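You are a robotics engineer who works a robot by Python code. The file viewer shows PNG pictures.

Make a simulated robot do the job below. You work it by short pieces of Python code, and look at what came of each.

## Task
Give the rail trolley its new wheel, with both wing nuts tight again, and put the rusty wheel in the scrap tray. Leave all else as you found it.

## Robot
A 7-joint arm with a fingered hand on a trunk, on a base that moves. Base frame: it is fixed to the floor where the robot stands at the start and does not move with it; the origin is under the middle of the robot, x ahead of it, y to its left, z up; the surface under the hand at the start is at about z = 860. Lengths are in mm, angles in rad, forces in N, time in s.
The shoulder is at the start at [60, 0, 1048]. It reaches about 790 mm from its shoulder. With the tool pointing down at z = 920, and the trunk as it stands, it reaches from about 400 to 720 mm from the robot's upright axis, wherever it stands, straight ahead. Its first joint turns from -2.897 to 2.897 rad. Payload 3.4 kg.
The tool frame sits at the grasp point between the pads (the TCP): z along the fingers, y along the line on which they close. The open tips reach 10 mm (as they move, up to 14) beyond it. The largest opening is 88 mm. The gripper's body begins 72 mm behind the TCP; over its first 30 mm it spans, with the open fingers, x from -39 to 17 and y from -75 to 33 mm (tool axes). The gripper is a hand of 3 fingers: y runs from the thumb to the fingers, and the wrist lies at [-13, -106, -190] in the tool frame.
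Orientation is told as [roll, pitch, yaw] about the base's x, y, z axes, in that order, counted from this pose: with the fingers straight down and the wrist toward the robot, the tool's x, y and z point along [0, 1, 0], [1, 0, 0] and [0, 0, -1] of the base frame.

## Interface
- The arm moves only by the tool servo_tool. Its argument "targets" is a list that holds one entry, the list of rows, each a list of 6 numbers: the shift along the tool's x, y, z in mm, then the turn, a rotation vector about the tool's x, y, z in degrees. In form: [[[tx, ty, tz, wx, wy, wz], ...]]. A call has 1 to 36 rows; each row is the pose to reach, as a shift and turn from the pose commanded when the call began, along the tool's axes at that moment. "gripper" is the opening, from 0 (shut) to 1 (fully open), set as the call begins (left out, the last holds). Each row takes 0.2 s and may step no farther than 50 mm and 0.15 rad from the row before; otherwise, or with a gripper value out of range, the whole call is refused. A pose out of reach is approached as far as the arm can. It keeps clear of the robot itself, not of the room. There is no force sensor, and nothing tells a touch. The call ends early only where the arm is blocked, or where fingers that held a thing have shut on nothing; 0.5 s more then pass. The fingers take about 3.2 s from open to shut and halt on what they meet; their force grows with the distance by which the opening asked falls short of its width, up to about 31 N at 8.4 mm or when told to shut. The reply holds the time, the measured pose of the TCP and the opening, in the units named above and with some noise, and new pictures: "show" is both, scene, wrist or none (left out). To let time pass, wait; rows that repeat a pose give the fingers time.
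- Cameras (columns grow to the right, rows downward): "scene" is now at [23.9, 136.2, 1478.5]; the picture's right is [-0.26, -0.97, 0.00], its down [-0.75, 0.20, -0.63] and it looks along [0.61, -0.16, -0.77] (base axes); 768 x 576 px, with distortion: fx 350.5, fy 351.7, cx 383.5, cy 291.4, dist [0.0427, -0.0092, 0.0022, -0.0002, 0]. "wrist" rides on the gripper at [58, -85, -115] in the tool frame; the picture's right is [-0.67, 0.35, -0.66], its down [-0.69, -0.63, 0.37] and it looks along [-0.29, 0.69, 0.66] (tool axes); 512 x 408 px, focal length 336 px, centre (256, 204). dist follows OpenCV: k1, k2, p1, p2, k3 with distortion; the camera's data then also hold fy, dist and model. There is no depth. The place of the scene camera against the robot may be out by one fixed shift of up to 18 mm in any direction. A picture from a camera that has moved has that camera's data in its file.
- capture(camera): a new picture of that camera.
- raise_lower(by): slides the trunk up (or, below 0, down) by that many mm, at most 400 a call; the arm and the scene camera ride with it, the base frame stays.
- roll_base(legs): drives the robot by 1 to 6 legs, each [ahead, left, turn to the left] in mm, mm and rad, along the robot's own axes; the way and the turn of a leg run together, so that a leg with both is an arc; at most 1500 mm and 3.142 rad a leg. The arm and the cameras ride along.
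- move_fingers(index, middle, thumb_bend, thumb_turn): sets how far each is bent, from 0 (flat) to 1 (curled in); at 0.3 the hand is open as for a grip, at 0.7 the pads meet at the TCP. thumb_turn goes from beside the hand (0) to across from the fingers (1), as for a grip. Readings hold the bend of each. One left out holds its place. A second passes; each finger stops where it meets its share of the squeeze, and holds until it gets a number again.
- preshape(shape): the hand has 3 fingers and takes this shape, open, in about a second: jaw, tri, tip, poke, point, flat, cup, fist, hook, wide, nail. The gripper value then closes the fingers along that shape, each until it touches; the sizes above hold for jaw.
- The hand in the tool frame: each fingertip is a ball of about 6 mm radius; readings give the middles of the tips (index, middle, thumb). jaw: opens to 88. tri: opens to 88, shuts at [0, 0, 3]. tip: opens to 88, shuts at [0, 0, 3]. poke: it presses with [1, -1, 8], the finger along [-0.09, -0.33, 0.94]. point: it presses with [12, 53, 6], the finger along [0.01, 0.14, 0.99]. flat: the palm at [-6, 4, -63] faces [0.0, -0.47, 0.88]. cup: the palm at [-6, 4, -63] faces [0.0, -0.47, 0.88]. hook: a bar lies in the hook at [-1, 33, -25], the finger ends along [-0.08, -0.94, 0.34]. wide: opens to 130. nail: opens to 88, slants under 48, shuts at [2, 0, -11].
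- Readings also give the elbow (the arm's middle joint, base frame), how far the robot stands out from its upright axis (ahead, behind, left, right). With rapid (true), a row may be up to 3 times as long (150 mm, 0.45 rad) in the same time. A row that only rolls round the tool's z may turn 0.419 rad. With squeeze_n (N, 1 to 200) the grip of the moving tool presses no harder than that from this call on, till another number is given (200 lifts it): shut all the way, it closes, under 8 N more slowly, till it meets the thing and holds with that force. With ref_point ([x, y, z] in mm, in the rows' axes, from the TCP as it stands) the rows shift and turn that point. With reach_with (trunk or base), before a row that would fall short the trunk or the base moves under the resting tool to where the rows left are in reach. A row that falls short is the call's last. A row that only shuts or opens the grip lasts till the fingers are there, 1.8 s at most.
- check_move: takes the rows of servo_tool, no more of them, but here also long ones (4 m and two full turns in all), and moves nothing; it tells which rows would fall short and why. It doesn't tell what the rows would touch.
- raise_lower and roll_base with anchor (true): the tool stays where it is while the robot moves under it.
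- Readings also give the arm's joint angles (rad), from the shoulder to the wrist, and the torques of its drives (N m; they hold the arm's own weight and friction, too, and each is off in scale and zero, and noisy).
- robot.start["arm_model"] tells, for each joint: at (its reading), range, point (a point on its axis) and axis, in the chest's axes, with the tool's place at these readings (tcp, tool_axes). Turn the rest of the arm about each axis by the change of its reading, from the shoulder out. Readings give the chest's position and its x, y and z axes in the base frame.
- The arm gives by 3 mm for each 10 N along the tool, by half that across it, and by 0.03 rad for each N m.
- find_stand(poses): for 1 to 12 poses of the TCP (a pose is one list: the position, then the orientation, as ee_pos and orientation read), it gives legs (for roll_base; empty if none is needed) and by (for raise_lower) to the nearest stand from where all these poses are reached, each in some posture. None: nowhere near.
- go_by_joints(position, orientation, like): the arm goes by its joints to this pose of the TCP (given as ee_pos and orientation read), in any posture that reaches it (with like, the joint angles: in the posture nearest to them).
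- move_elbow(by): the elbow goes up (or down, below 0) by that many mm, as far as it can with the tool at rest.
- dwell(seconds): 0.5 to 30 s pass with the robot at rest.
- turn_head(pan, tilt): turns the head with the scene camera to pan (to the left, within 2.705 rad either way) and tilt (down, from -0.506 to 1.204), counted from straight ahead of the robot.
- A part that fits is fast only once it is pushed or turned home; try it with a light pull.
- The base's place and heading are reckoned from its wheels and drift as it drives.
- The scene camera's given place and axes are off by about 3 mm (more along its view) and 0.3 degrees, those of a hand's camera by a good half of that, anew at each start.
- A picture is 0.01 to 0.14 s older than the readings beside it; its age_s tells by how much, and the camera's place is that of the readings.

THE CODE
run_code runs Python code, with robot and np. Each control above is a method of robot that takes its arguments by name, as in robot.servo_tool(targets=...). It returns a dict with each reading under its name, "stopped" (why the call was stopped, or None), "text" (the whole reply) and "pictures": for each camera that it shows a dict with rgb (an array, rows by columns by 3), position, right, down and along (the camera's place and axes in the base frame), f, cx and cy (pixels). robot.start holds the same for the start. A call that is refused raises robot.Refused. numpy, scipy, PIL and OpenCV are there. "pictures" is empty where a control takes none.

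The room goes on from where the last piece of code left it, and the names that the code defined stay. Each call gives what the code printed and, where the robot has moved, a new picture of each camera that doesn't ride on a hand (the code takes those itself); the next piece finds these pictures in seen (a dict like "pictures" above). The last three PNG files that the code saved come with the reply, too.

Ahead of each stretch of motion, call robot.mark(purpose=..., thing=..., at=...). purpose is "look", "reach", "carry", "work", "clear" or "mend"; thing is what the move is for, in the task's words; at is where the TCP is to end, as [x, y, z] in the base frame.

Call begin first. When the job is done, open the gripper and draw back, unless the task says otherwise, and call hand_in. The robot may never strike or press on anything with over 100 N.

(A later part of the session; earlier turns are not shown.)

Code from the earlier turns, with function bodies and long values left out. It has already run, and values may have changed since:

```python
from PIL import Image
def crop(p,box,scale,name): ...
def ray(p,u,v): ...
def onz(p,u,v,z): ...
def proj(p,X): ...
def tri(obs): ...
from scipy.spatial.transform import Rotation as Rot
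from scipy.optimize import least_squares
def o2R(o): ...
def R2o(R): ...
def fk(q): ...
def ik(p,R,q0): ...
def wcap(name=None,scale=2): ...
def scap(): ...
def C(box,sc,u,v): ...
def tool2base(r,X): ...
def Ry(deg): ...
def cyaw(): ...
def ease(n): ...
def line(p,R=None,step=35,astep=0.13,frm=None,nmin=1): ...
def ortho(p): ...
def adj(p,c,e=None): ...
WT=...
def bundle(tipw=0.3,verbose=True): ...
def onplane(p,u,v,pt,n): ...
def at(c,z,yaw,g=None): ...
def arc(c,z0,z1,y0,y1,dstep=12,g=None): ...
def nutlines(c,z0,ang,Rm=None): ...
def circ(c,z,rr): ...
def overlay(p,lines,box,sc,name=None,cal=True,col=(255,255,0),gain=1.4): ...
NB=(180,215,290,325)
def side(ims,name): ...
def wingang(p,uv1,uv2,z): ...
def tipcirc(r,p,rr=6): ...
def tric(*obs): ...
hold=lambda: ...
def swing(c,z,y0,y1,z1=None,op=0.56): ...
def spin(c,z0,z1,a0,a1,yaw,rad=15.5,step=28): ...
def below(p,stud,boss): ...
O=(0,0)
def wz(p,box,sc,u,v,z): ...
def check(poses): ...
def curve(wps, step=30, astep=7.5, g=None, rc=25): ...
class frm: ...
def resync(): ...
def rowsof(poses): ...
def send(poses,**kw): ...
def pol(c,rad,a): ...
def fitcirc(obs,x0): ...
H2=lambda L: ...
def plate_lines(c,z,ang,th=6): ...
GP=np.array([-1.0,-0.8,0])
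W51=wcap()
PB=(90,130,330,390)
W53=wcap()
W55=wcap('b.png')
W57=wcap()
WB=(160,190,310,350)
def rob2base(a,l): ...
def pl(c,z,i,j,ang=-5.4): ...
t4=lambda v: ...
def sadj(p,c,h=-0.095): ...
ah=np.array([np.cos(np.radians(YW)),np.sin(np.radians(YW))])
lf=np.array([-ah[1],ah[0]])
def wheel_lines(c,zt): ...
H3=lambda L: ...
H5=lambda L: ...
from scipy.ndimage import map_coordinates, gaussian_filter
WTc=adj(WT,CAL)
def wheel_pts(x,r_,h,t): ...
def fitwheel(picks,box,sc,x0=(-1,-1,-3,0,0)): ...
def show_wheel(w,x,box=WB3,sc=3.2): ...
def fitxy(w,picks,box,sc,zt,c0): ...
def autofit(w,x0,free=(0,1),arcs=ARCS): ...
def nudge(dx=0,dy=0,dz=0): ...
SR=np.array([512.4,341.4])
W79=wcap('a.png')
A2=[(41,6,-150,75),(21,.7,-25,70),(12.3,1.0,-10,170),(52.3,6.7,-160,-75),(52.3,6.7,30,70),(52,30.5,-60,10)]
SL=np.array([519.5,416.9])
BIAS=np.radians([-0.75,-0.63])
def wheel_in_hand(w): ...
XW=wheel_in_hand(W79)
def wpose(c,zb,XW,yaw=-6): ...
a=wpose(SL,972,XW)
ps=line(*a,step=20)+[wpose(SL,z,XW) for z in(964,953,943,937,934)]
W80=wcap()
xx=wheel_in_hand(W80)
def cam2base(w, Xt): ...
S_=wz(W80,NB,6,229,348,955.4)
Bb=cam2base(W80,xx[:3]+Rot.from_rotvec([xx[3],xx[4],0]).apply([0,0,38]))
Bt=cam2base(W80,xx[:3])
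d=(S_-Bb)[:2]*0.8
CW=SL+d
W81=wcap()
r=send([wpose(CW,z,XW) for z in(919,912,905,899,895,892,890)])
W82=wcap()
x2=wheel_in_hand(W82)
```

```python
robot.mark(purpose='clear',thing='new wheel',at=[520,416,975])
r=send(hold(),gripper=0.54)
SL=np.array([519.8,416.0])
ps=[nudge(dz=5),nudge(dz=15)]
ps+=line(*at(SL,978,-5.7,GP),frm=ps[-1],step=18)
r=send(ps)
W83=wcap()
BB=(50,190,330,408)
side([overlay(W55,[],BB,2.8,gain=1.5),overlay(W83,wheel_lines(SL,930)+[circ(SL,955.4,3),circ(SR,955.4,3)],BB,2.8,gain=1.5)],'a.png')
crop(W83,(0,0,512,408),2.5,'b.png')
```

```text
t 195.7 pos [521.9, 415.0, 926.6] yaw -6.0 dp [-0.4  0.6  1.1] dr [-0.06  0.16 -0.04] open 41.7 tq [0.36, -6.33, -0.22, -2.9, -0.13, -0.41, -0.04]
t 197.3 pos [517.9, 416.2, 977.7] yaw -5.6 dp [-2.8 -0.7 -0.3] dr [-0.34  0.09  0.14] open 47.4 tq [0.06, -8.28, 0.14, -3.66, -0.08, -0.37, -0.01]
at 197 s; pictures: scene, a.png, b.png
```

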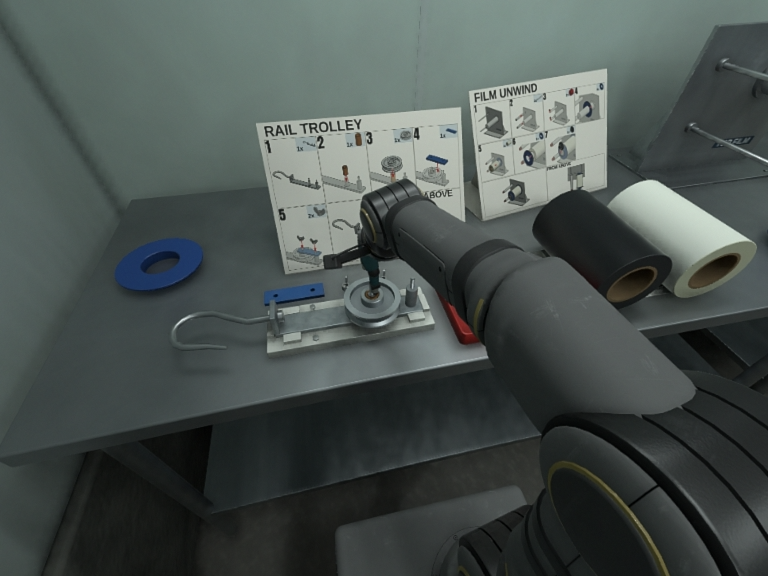

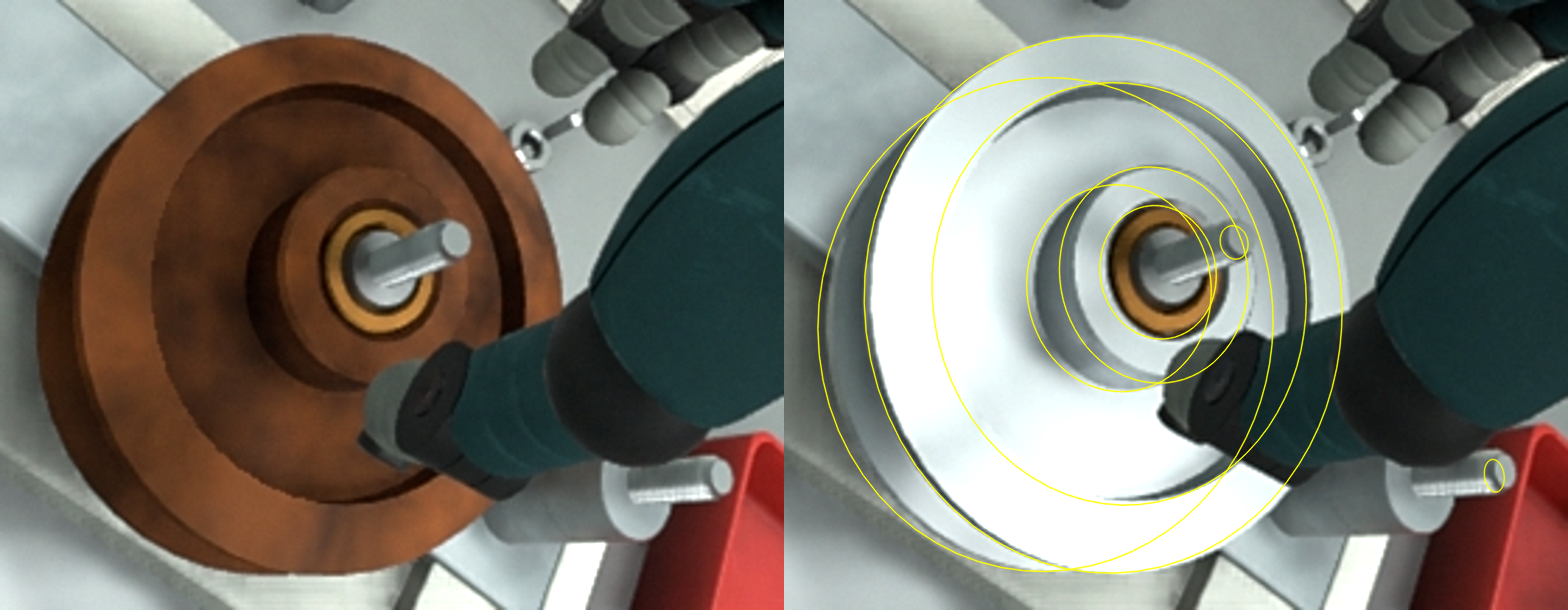

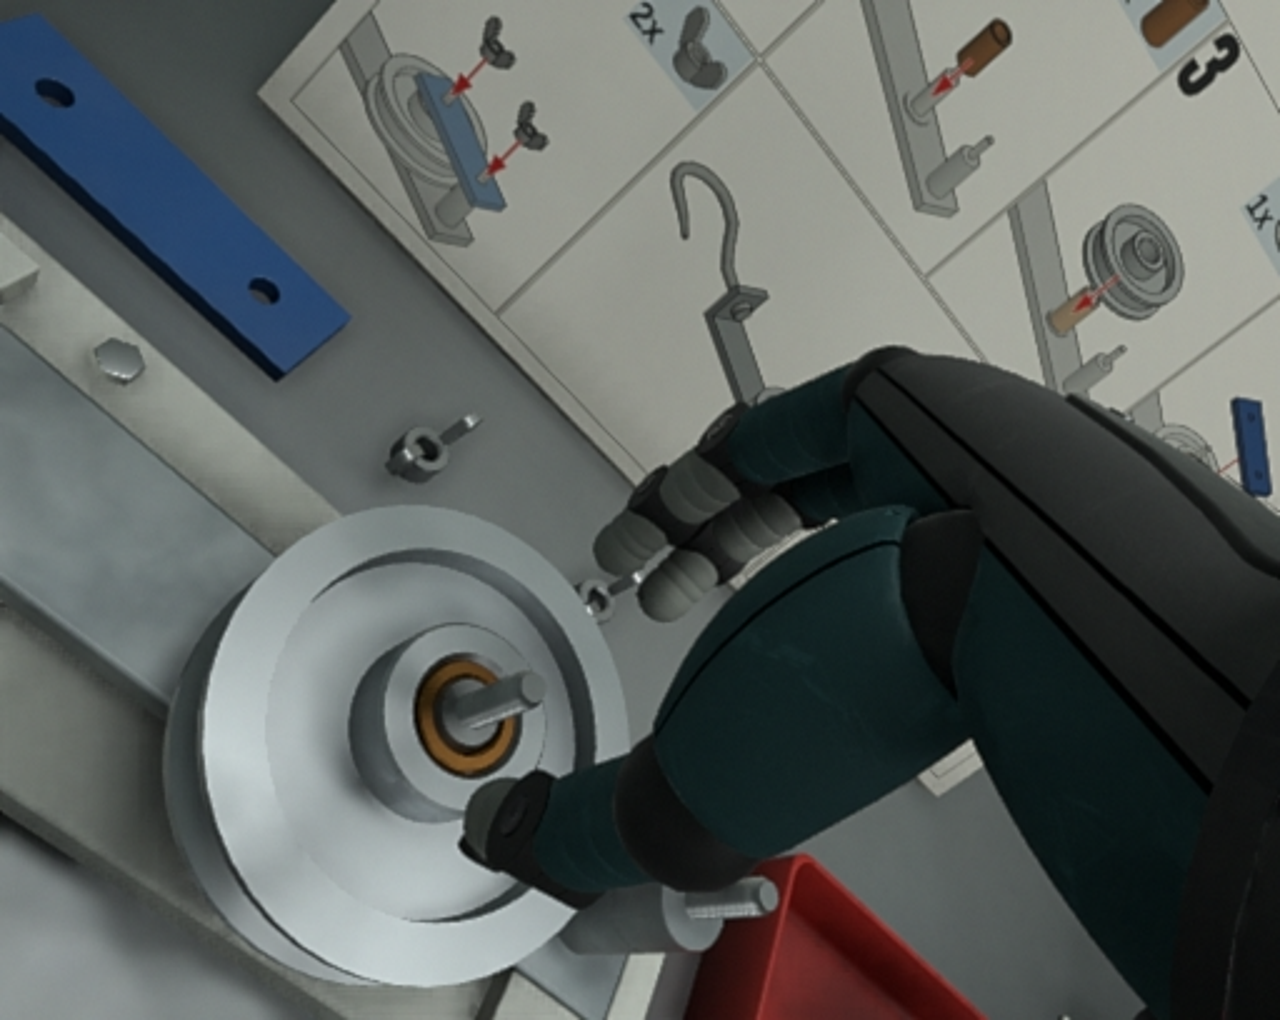

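```python
def wcapavg(n=6):
    ws=[wcap() for _ in range(n)];w=dict(ws[0])
    for k in('position','right','down','along'): w[k]=np.mean([a[k] for a in ws],0)
    w['rgb']=np.mean([a['rgb'] for a in ws],0).astype(np.uint8)
    w['sd']=np.std([a['position'] for a in ws],0);return w
W83a=wcapavg();print(W83a['sd'],W83a['position']-W83['position'])
for w in (W55,W83):
    xx=autofit(w,[-1,-1,46,0,0],free=(0,1,2,3,4),arcs=[(41,6,-150,140),(52.3,6.7,-160,-75),(52.3,6.7,30,130)]);print(xx[:3],np.degrees(xx[3:]),cam2base(w,xx[:3]))
print(wz(W83a,O,2.5,529,689,955.4),wz(W83a,O,2.5,766,896,955.4))
h1,h2=wz(W83a,O,2.5,55,93,866),wz(W83a,O,2.5,264,291,866);print(h1,h2,(h1+h2)/2,np.degrees(np.arctan2(h2[0]-h1[0],h1[1]-h2[1])))
print(wz(W83a,O,2.5,351,319,866),wz(W83a,O,2.5,285,374,866),wz(W83a,O,2.5,40,13,866))
PP=((h1+h2)/2)[:2]
robot.mark(purpose='reach',thing='blue plate',at=[*map(float,PP),869.5])
r=send(curve([(610,520,985,-5.5),(*PP,940,-5.5),(*PP,892,-5.5)],g=GP),gripper=0.55)
W84=wcapavg()
overlay(W84,plate_lines(PP,866,-5.5),(50,130,330,408),4,'a.png')
P11=scap();crop(P11,(325,245,445,335),9,'b.png')
```

```text
[0. 0. 0.] [-0.  0.  0.]
[-0.137  1.894 46.978] [ 0.207 -0.408] [523.022 413.774 929.551]
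[-0.744  1.798 47.515] [-2.031  0.391] [519.433 415.317 930.846]
[520.5 415.7 955.4] [514.1 339.4 955.4]
[636.2 589.6 866. ] [629.9 514.5 866. ] [633.05 552.05 866.  ] -4.795209610128699
[645.1 490.4 866. ] [609.9 493.2 866. ] [656.2 610.2 866. ]
t 200.0 pos [633.0, 553.6, 891.5] yaw -5.6 dp [-0.9  0.6 -0.5] dr [-0.34  0.09 -0.06] open 47.6 tq [0.15, -14.81, 0.11, -3.1, -0.35, -0.4, 0.03]
at 200 s; pictures: scene, a.png, b.png
```

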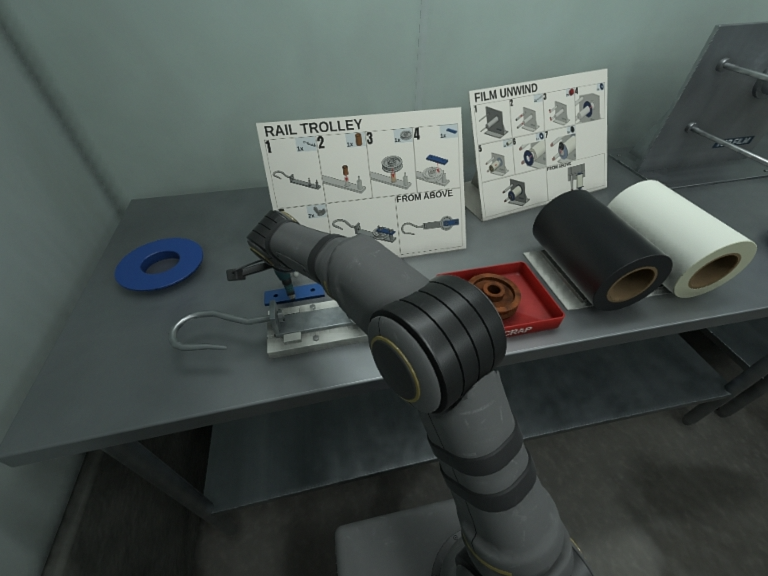

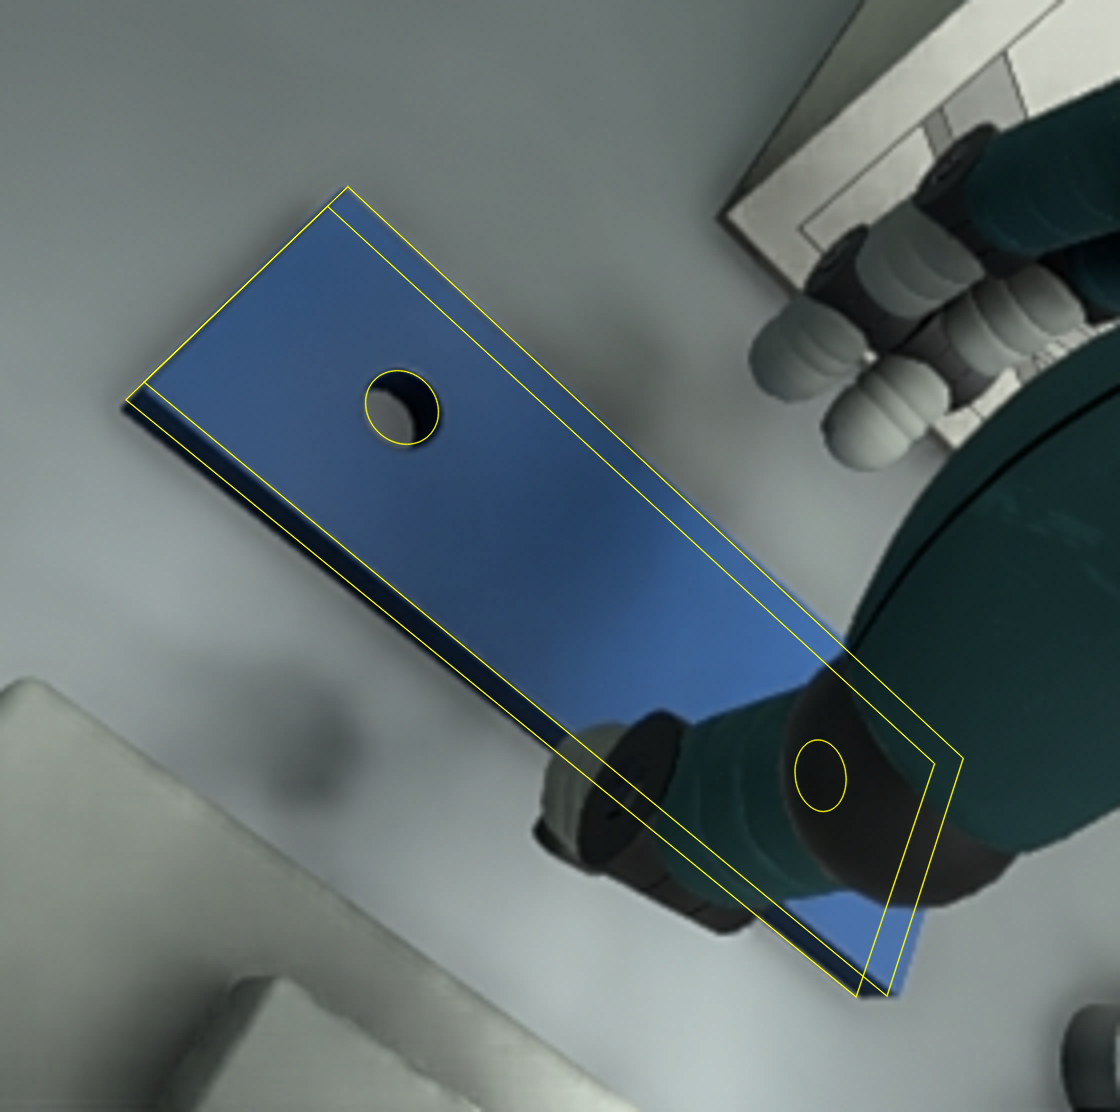

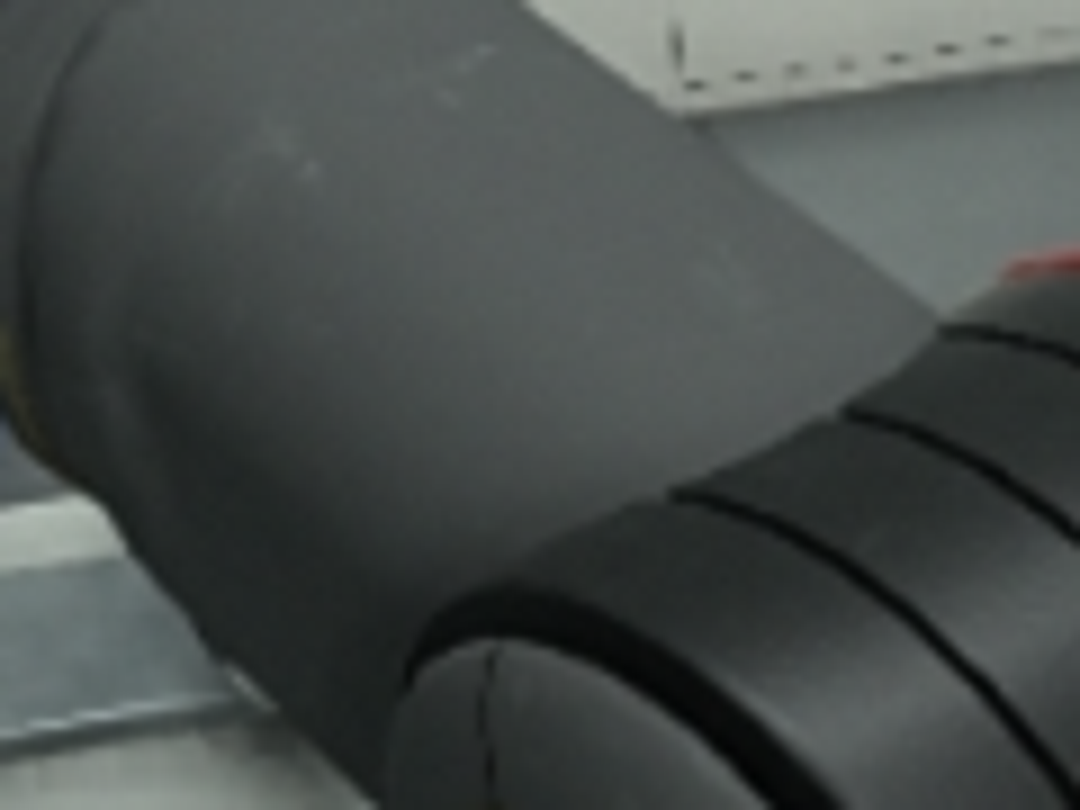

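```python
PP=PP+[0,-0.8];GP=np.array([-0.8,-0.8,0])
r=send([at(PP,z,-5.2,GP) for z in(884,876,871,869)])
W85=wcap()
r=send(hold(),gripper=0,squeeze_n=13);print(r['fingertips'])
W86=wcap()
robot.mark(purpose='carry',thing='blue plate',at=[517,378,942])
r=send([at(PP,z,-5.2,GP) for z in(872,877,884)]);print(r['fingertips'])
W87=wcap()
side([overlay(w,[],PB,2.2,gain=1.4) for w in(W53,W86,W87)],'a.png')
```

```text
t 201.1 pos [634.1, 550.8, 869.9] yaw -5.6 dp [ 0.2 -1.2  0.9] dr [-0.34  0.09 -0.36] open 48.1 tq [-0.31, -14.92, 0.11, -2.82, -0.25, -0.3, 0.04]
t 202.6 pos [633.8, 550.9, 869.9] yaw -5.6 dp [-0.1 -1.1  0.9] dr [-0.34  0.09 -0.36] open 30.0 tq [-0.32, -14.06, 0.06, -2.82, -0.26, -0.3, 0.04]
[[5.5, 19.6, 3.5], [-10.4, 20.6, 2.6], [0.3, -23.3, 1.9]]
t 203.8 pos [633.6, 552.4, 884.1] yaw -5.2 dp [-0.3  0.4  0.1] dr [-0.06  0.01  0.04] open 29.7 tq [-0.07, -17.33, 0.31, -4.16, -0.37, -0.46, 0.0]
[[5.5, 19.6, 3.5], [-10.0, 21.3, 3.9], [0.7, -22.9, 3.7]]
at 204 s; pictures: scene, a.png
```

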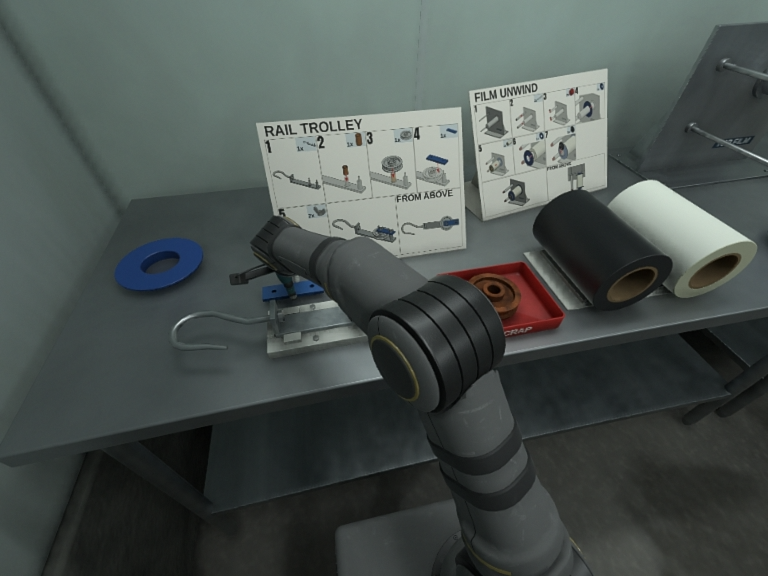

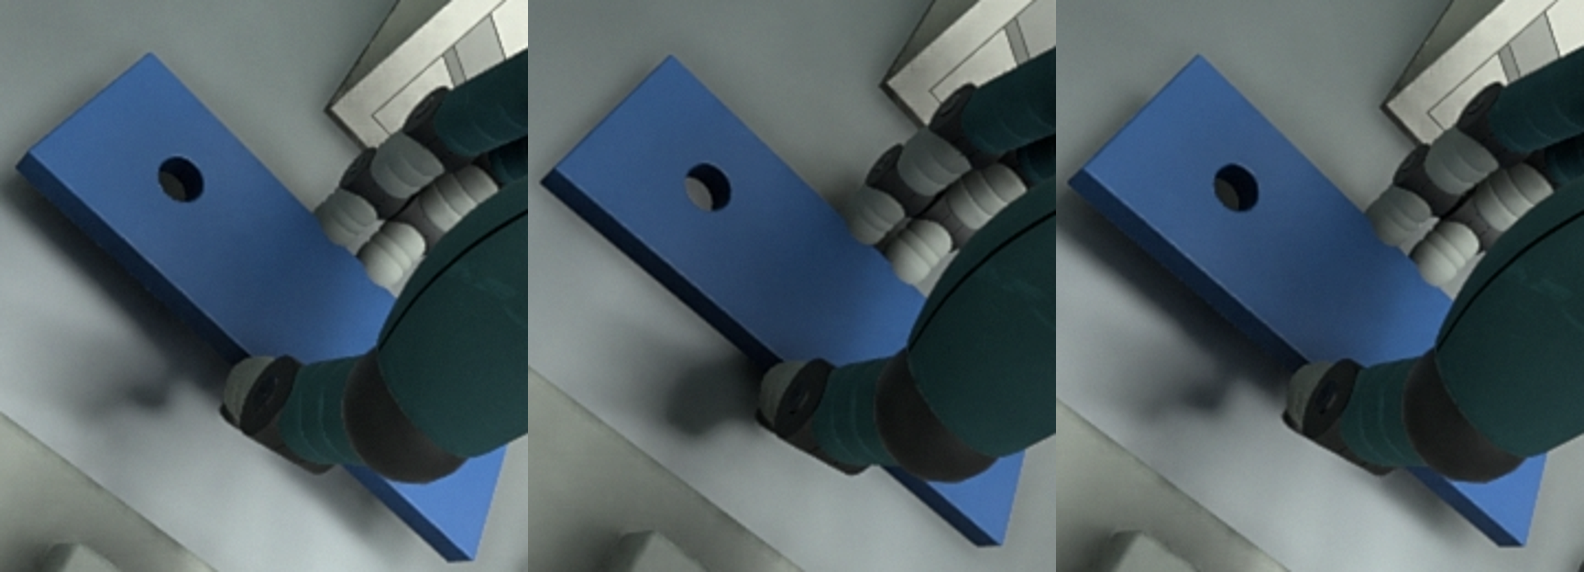

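```python
SL=np.array([520.2,416.0]);SR=np.array([513.3,341.2]);PC=(SL+SR)/2
r=send(curve([(628,540,985,-5.3),(*(PC+30*ah-8*lf),992,-5.3)],g=GP,step=28,rc=45));print(r['fingertips'])
W88=wcap()
overlay(W88,[circ(SL,955.4,3),circ(SR,955.4,3)],(40,130,330,408),4.5,'a.png');
```

```text
t 206.8 pos [546.2, 367.3, 991.9] yaw -5.2 dp [-0.5 -1.1 -0.1] dr [-0.07 -0.11  0.14] open 29.3 tq [0.52, -11.08, -0.06, -4.08, -0.01, -0.6, -0.01]
[[5.5, 19.6, 3.5], [-8.9, 20.3, 3.6], [1.0, -22.3, 3.1]]
at 207 s; pictures: scene, a.png
```

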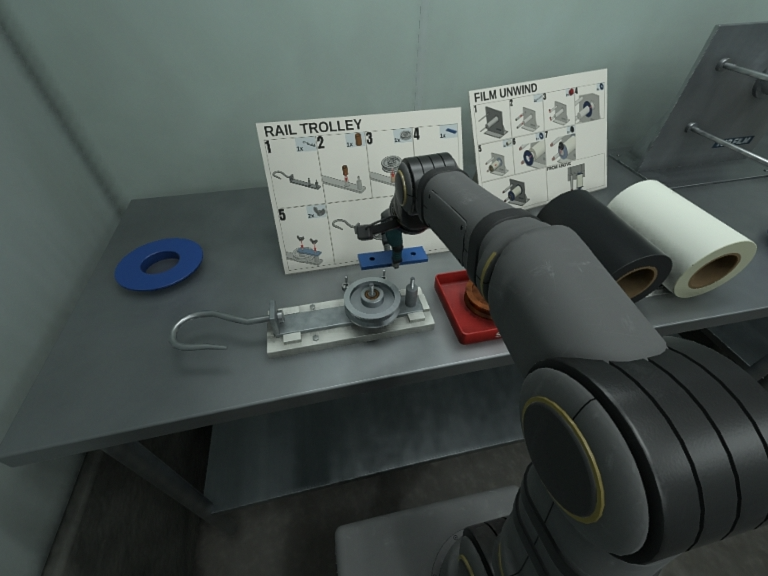

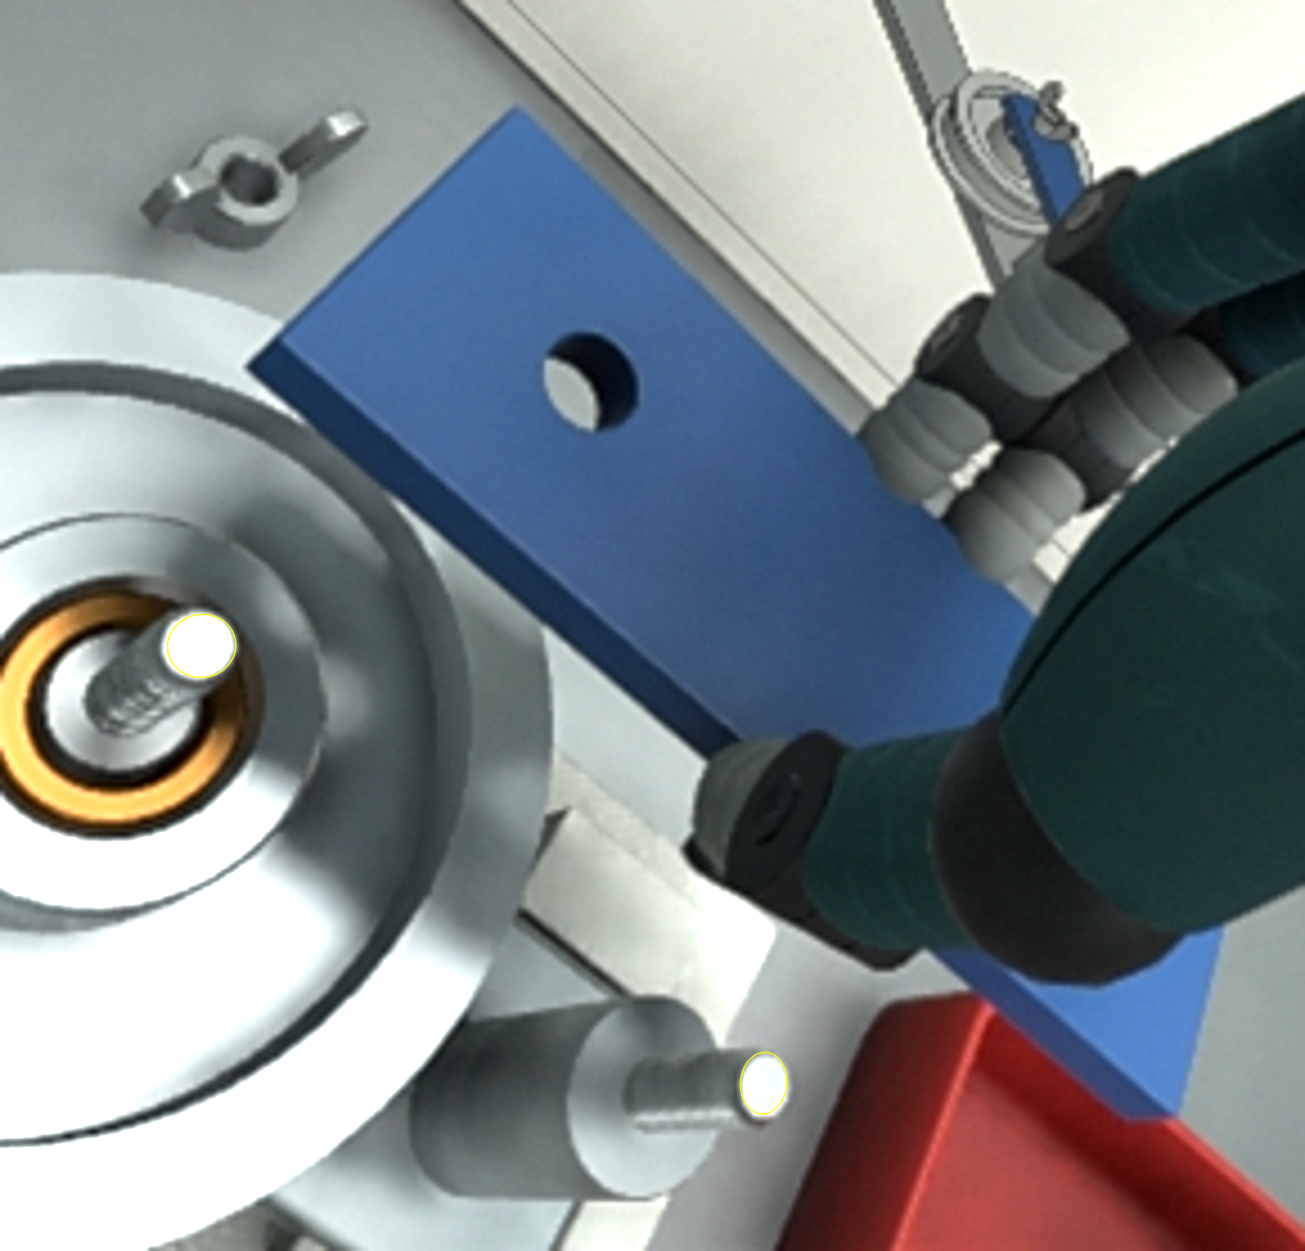

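```python
PM=dict(FL=(60,18,0),NL=(60,-18,0),NLb=(60,-18,6),NR=(-60,-18,0),NRb=(-60,-18,6),H=(37.5,0,0))
def ptrans(x,P): return x[:3]+np.array(P,float)@Rot.from_rotvec(x[3:6]).as_matrix().T
def plate_auto(w,x0):
    im=w['rgb'].astype(float);g=gaussian_filter(np.log(im[...,2]+15)-np.log(im[...,0]+15),0.6);gl=gaussian_filter(np.log(im[...,2]+15),0.6);gr=gaussian_filter(im[...,0]/100,0.6)
    seg=[((57,18,0),(14,18,0),g),((60,15,0),(60,-15,0),g),((56,-18,0),(12,-18,0),gl),((56,-18,6),(12,-18,6),g),((-40,-18,0),(-57,-18,0),gl),((-36,-18,6),(-57,-18,6),g),((-60,-16,0),(-60,5,0),g)]
    x=np.array(x0,float)
    for rng_ in(4,2.5,2):
        D=[]
        for a,b,G_ in seg:
            Pm=np.linspace(a,b,12);P=proj(WTc,ptrans(x,Pm));tg=P[-1]-P[0];n=np.array([tg[1],-tg[0]])/np.linalg.norm(tg)
            s_=np.arange(-rng_,rng_+.01,.1);Q=P[:,None]+s_[None,:,None]*n
            dv=np.abs(np.gradient(map_coordinates(G_,[Q[...,1],Q[...,0]],order=3),axis=1));D.append((Pm,P+s_[dv.argmax(1)][:,None]*n,n))
        rr=least_squares(lambda y:np.concatenate([(proj(WTc,ptrans(y,Pm))-Q)@n for Pm,Q,n in D]),x,loss='soft_l1',f_scale=.4,x_scale=[1,1,1,.02,.02,.02]);x=rr.x
    return x
pk=dict(FL=(517,106),NL=(282,338),NLb=(247,367),NR=(1178,1115),NRb=(1125,1121),H=(591,382))
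rr=least_squares(lambda y:(proj(WTc,ptrans(y,[PM[k] for k in pk]))-[C((40,130),4.5,*v) for v in pk.values()]).ravel(),np.zeros(6),x_scale=[1,1,1,.02,.02,.02])
XP=rr.x;print(XP[:3],np.degrees(XP[3:]),rr.fun.round(1))
for n,w in(('on studs',W51),('bench open',W85),('bench',W86),('lifted',W87),('now',W88)):
    y=plate_auto(w,XP);print(n,y[:3],np.degrees(y[3:]),ptrans(y,[(37.5,0,6),(-37.5,0,6)]).ravel())
y=plate_auto(W51,XP);print([cam2base(W51,v) for v in ptrans(y,[(37.5,0,0),(-37.5,0,0)])],wz(W51,PB,3.2,333,215,955.4))
```

```text
[ 0.336 -0.816  3.693] [ 2.756  3.084 -1.24 ] [-0.6 -0.1 -0.3  0.2  0.5 -0.5 -1.1  0.4  1.1 -0.4  0.4  0.5]
on studs [ 0.66  -3.423 -2.526] [ 3.78   3.937 -2.117] [ 38.45   -5.124   0.829 -36.322  -2.528   6.064]
bench open [ 0.05  -1.813  2.349] [ 1.271  0.903 -1.041] [ 37.632  -2.622   7.748 -37.346  -1.272   8.945]
bench [ 0.01  -0.885  2.349] [ 1.213  0.89  -0.866] [ 37.593  -1.573   7.758 -37.389  -0.452   8.935]
lifted [ 0.098 -1.64   2.088] [ 2.148  2.622 -1.461] [ 37.818  -2.792   6.344 -37.079  -0.946   9.81 ]
now [ 0.461 -1.744  2.195] [ 2.151  2.988 -1.139] [ 38.214  -2.681   6.215 -36.67   -1.265  10.151]
[array([516.415, 414.386, 946.998]), array([512.377, 339.697, 941.499])] [522.4 413.7 955.4]
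at 207 s; pictures: none, as the robot has not moved
```

```python
boxes=[(143,143,169,169),(88,192,114,218),(158,202,184,228),(283,360,309,386)]
rows=[np.hstack([overlay(w,[],b,13,gain=1.5) for b in boxes]) for w in(W86,W88,W51)]
Image.fromarray(np.vstack(rows)).save('a.png')
```

```text
at 207 s; pictures: a.png
```

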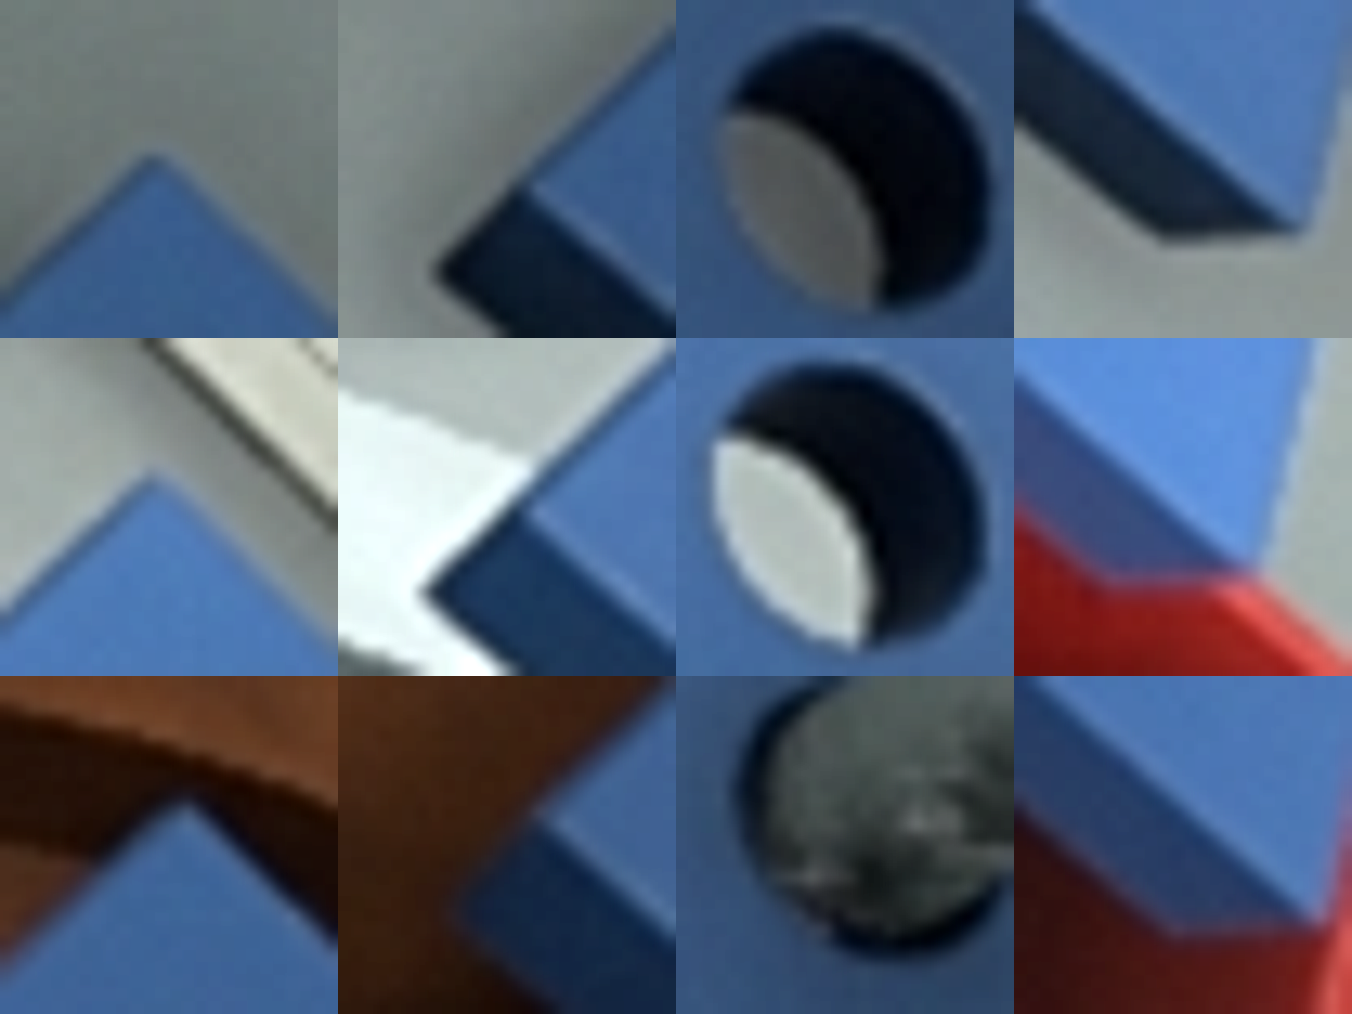

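```python
K=['FL','NL','NLb','H','NR','NRb'];bi=[0,1,1,2,3,3]
u86=[C(boxes[i],13,*a) for i,a in zip(bi,[(156,152),(186,187),(93,273),(181,171),(289,234),(148,246)])]
u88=[C(boxes[i],13,*a) for i,a in zip(bi,[(156,132),(185,173),(82,257),(174,168),(239,233),(96,250)])]
u51=[C(boxes[i],13,*a) for i,a in zip(bi,[(184,122),(197,138),(112,230),(195,135),(305,247),(165,264)])]
def pfit(M,u):
    rr=least_squares(lambda y:(proj(WTc,ptrans(y,M))-u).ravel(),np.zeros(6),x_scale=[1,1,1,.02,.02,.02]);return rr.x,rr.fun.std()
for u,z in((u86,3.9),(u51,2.0)):
    M=np.array([onz(WTc,*a,z+PM[k][2]) for k,a in zip(K,u)]);print(M.round(1).tolist())
M=np.array([onz(WTc,*a,3.9+PM[k][2]) for k,a in zip(K,u86)])
ex=M[1]-M[4];ex/=np.linalg.norm(ex);ez=np.array([0,0,1.]);ey=np.cross(ez,ex)
Mp=(M-(M[3]-37.5*ex))@np.array([ex,ey,ez]).T;print(Mp.round(1).tolist())
for u in(u86,u51,u88):
    XP,e=pfit(Mp,u);print(XP[:3],np.degrees(XP[3:]),e)
def ppose(c,ztop,ang,XP):
    Rw=Rot.from_rotvec(XP[3:]).as_matrix();R=Ry(ang)@Rw.T
    return (np.r_[c,ztop]-R@XP[:3],R)
AP=np.degrees(np.arctan2(SR[0]-SL[0],SL[1]-SR[1]));print(AP)
ps=line(*ppose(PC,972,AP,XP),step=16)+[ppose(PC,z,AP,XP) for z in(967,964)]
r=send(ps)
W89=wcap()
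overlay(W89,[circ(SL,955.4,3),circ(SR,955.4,3)],(40,130,330,408),4,'a.png')
Image.fromarray(np.hstack([overlay(W89,[],b,13,gain=1.5) for b in boxes])).save('b.png')
crop(scap(),(345,255,445,325),10,'c.png')
```

```text
[[60.1, 17.9, 3.9], [59.6, -18.0, 3.9], [59.8, -18.7, 9.9], [37.4, 0.1, 3.9], [-60.6, -17.2, 3.9], [-59.7, -18.0, 9.9]]
[[60.2, 18.1, 2.0], [60.3, -17.6, 2.0], [60.2, -18.3, 8.0], [38.1, 0.2, 2.0], [-59.7, -18.2, 2.0], [-59.0, -19.1, 8.0]]
[[60.1, 17.9, -0.0], [59.9, -18.0, 0.0], [60.0, -18.7, 6.0], [37.5, 0.0, 0.0], [-60.4, -18.0, 0.0], [-59.5, -18.7, 6.0]]
[-0.115  0.387  3.9  ] [ 0.    0.   -0.38] 5.472370735159918e-12
[0.273 0.572 2.755] [-0.82  -0.867  0.773] 0.1879996010315453
[ 0.293 -0.134  4.156] [ 0.66   1.956 -0.671] 0.13123968057416235
-5.2703904848567324
t 208.4 pos [516.5, 378.1, 968.1] yaw -5.7 dp [-0.3 -0.3 -0.1] dr [-0.21  0.12  0.2 ] open 29.3 tq [0.05, -8.43, 0.34, -4.38, -0.22, -0.69, 0.07]
at 208 s; pictures: scene, a.png, b.png, c.png
```

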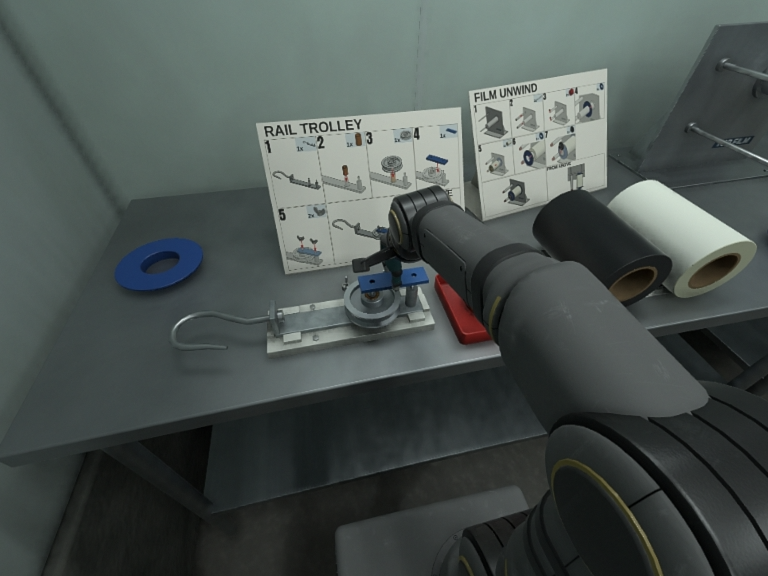

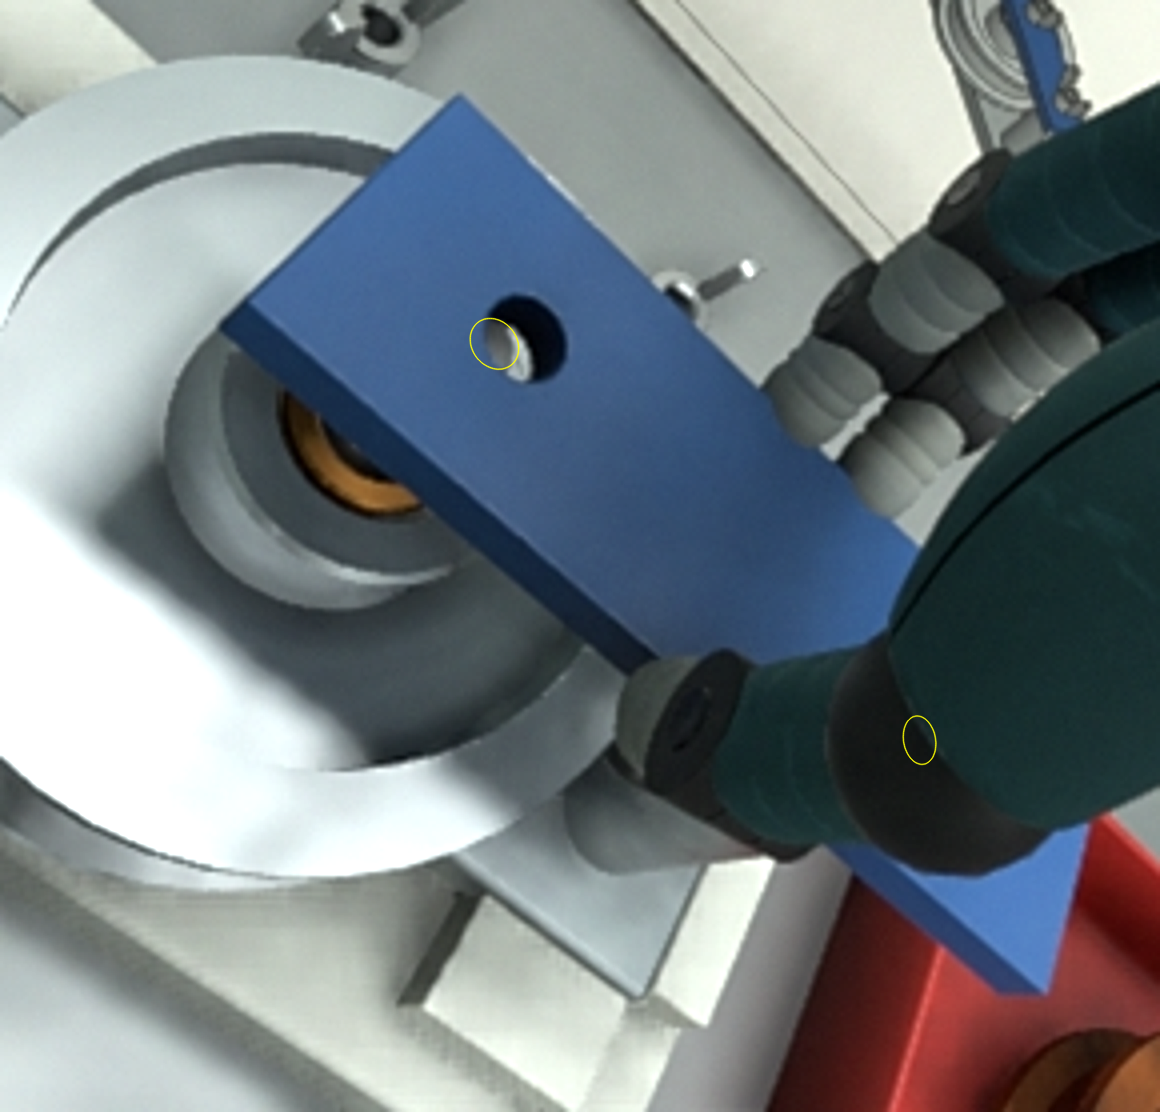

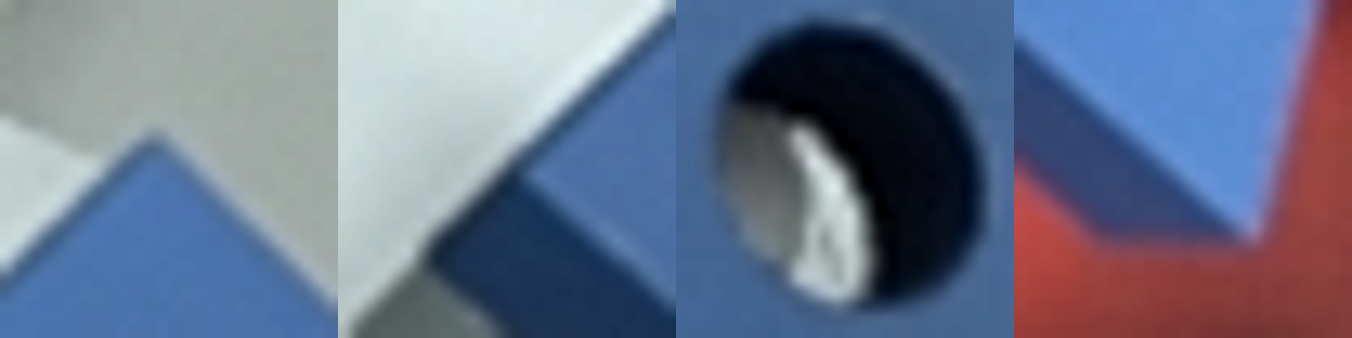

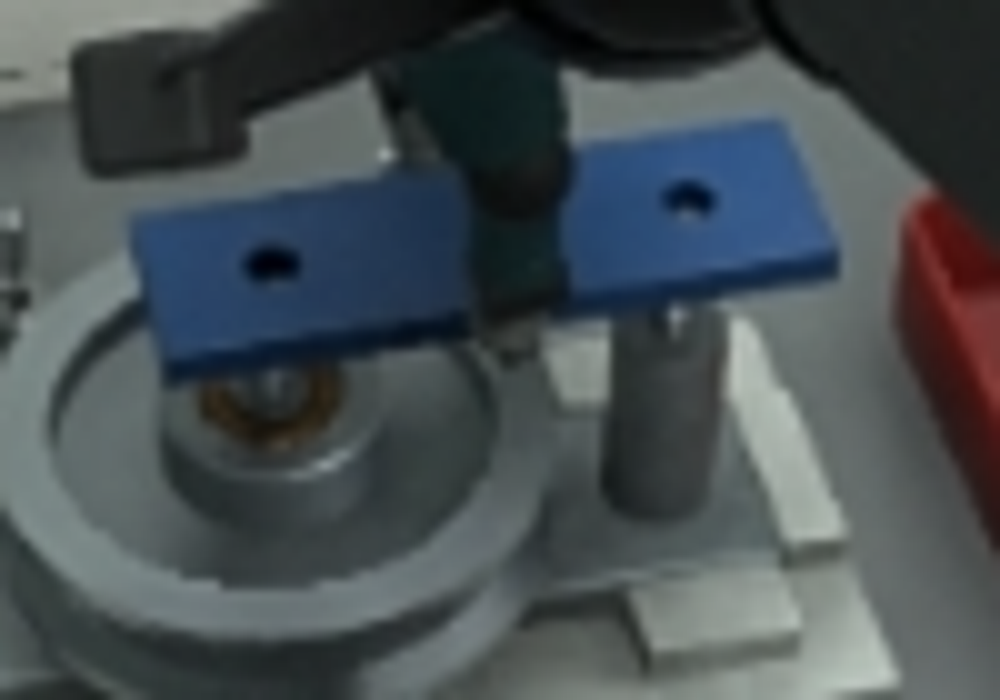

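```python
PC2=PC+0.5*lf-0.4*ah
r=send([ppose(PC2,z,AP,XP) for z in(962,959.5,957,955)]);print(r['fingertips'])
W90=wcap()
Image.fromarray(np.hstack([overlay(W90,[],b,13,gain=1.5) for b in boxes])).save('b.png')
crop(scap(),(345,255,445,325),10,'c.png')
```

```text
t 209.4 pos [516.4, 377.6, 965.3] yaw -5.7 dp [-0.1 -1.4  6.1] dr [-0.09 -0.35  0.2 ] open 30.0 tq [-0.37, -2.1, 0.87, -0.6, 0.14, 0.28, 0.0]
[[5.5, 19.6, 3.5], [-8.8, 19.5, 3.5], [-0.4, -23.4, 3.1]]
at 209 s; pictures: scene, b.png, c.png
```

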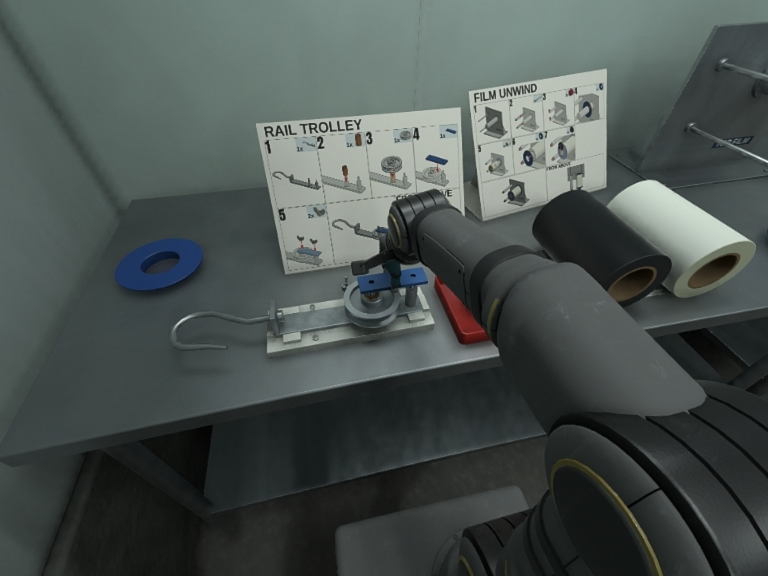

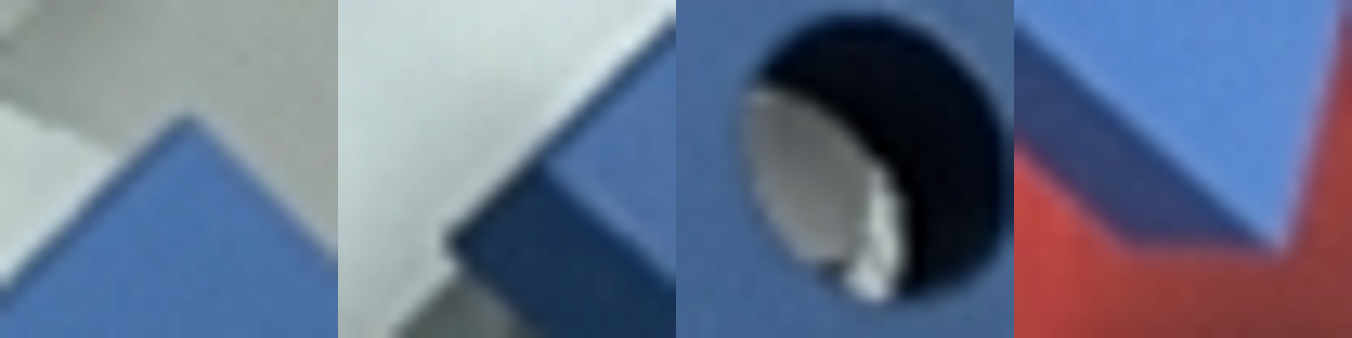

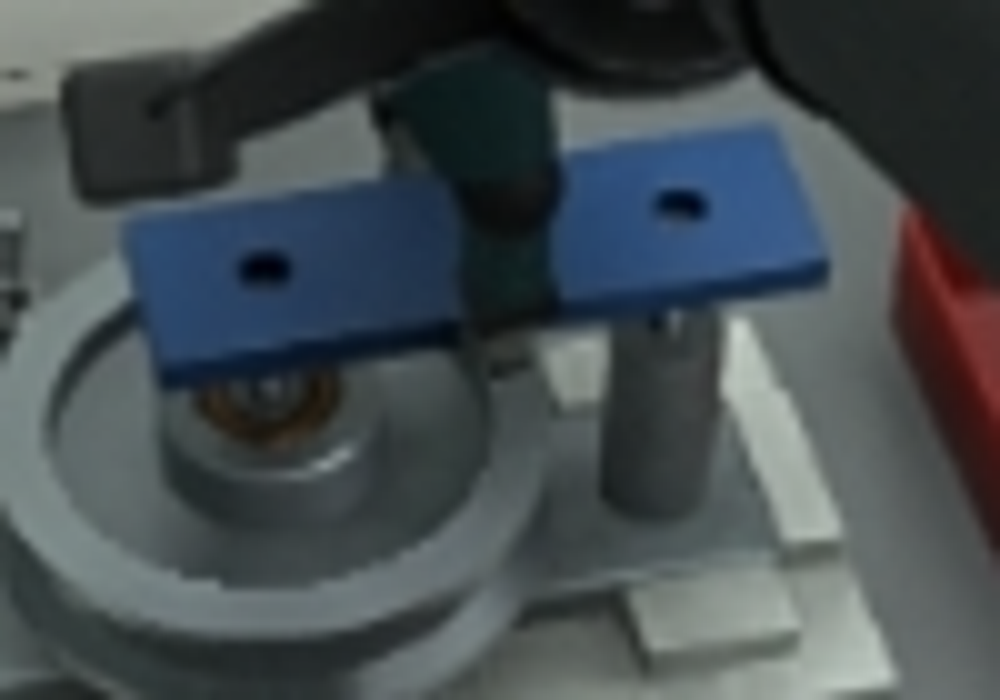

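```python
W90a=wcapavg(8)
u90=[C(boxes[i],13,*a) for i,a in zip(bi,[(188,112),(206,160),(105,243),(200,157),(269,250),(113,250)])]
X90,e=pfit(Mp,u90);print(X90[:3],np.degrees(X90[3:]),e)
holes=[cam2base(W90,v) for v in ptrans(X90,[(37.5,0,6),(-37.5,0,6)])];print(holes,SL,SR)
AR=[(41,6,-150,-95),(41,6,20,75),(52.3,6.7,-160,-95),(52.3,6.7,30,75)]
for w,x0 in((W88,[46,-31,62,0,0]),(W89,[37,0,38,0,0.03]),(W90,[37,0,35,0,0.03])):
    M0=ortho(WT);Mw=ortho(w);Rtw=Mw@M0.T
    xt=WT['position']+Rtw.T@(np.r_[SL-[.8,.6],930.3]-w['position']);tl=Rtw.T@[0,0,-1]
    xx=autofit(w,[*xt,-tl[1],tl[0]],arcs=AR);print('wheel',cam2base(w,xx[:3]))
HB=(150,198,190,238)
side([overlay(W90a,[],HB,16,gain=2.0),overlay(W90a,[circ(SL,955.4,3.3),circ(holes[0],holes[0][2],5)],HB,16,gain=2.0)],'a.png')
```

```text
[ 0.062 -0.229  2.698] [-0.554  1.899 -0.434] 0.26225718252012026
[array([518.646, 417.065, 957.271]), array([511.884, 342.37 , 957.452])] [520.2 416. ] [513.3 341.2]
wheel [519.81 415.48 930.3 ]
wheel [519.581 415.653 930.291]
wheel [520.665 416.42  930.283]
at 209 s; pictures: a.png
```

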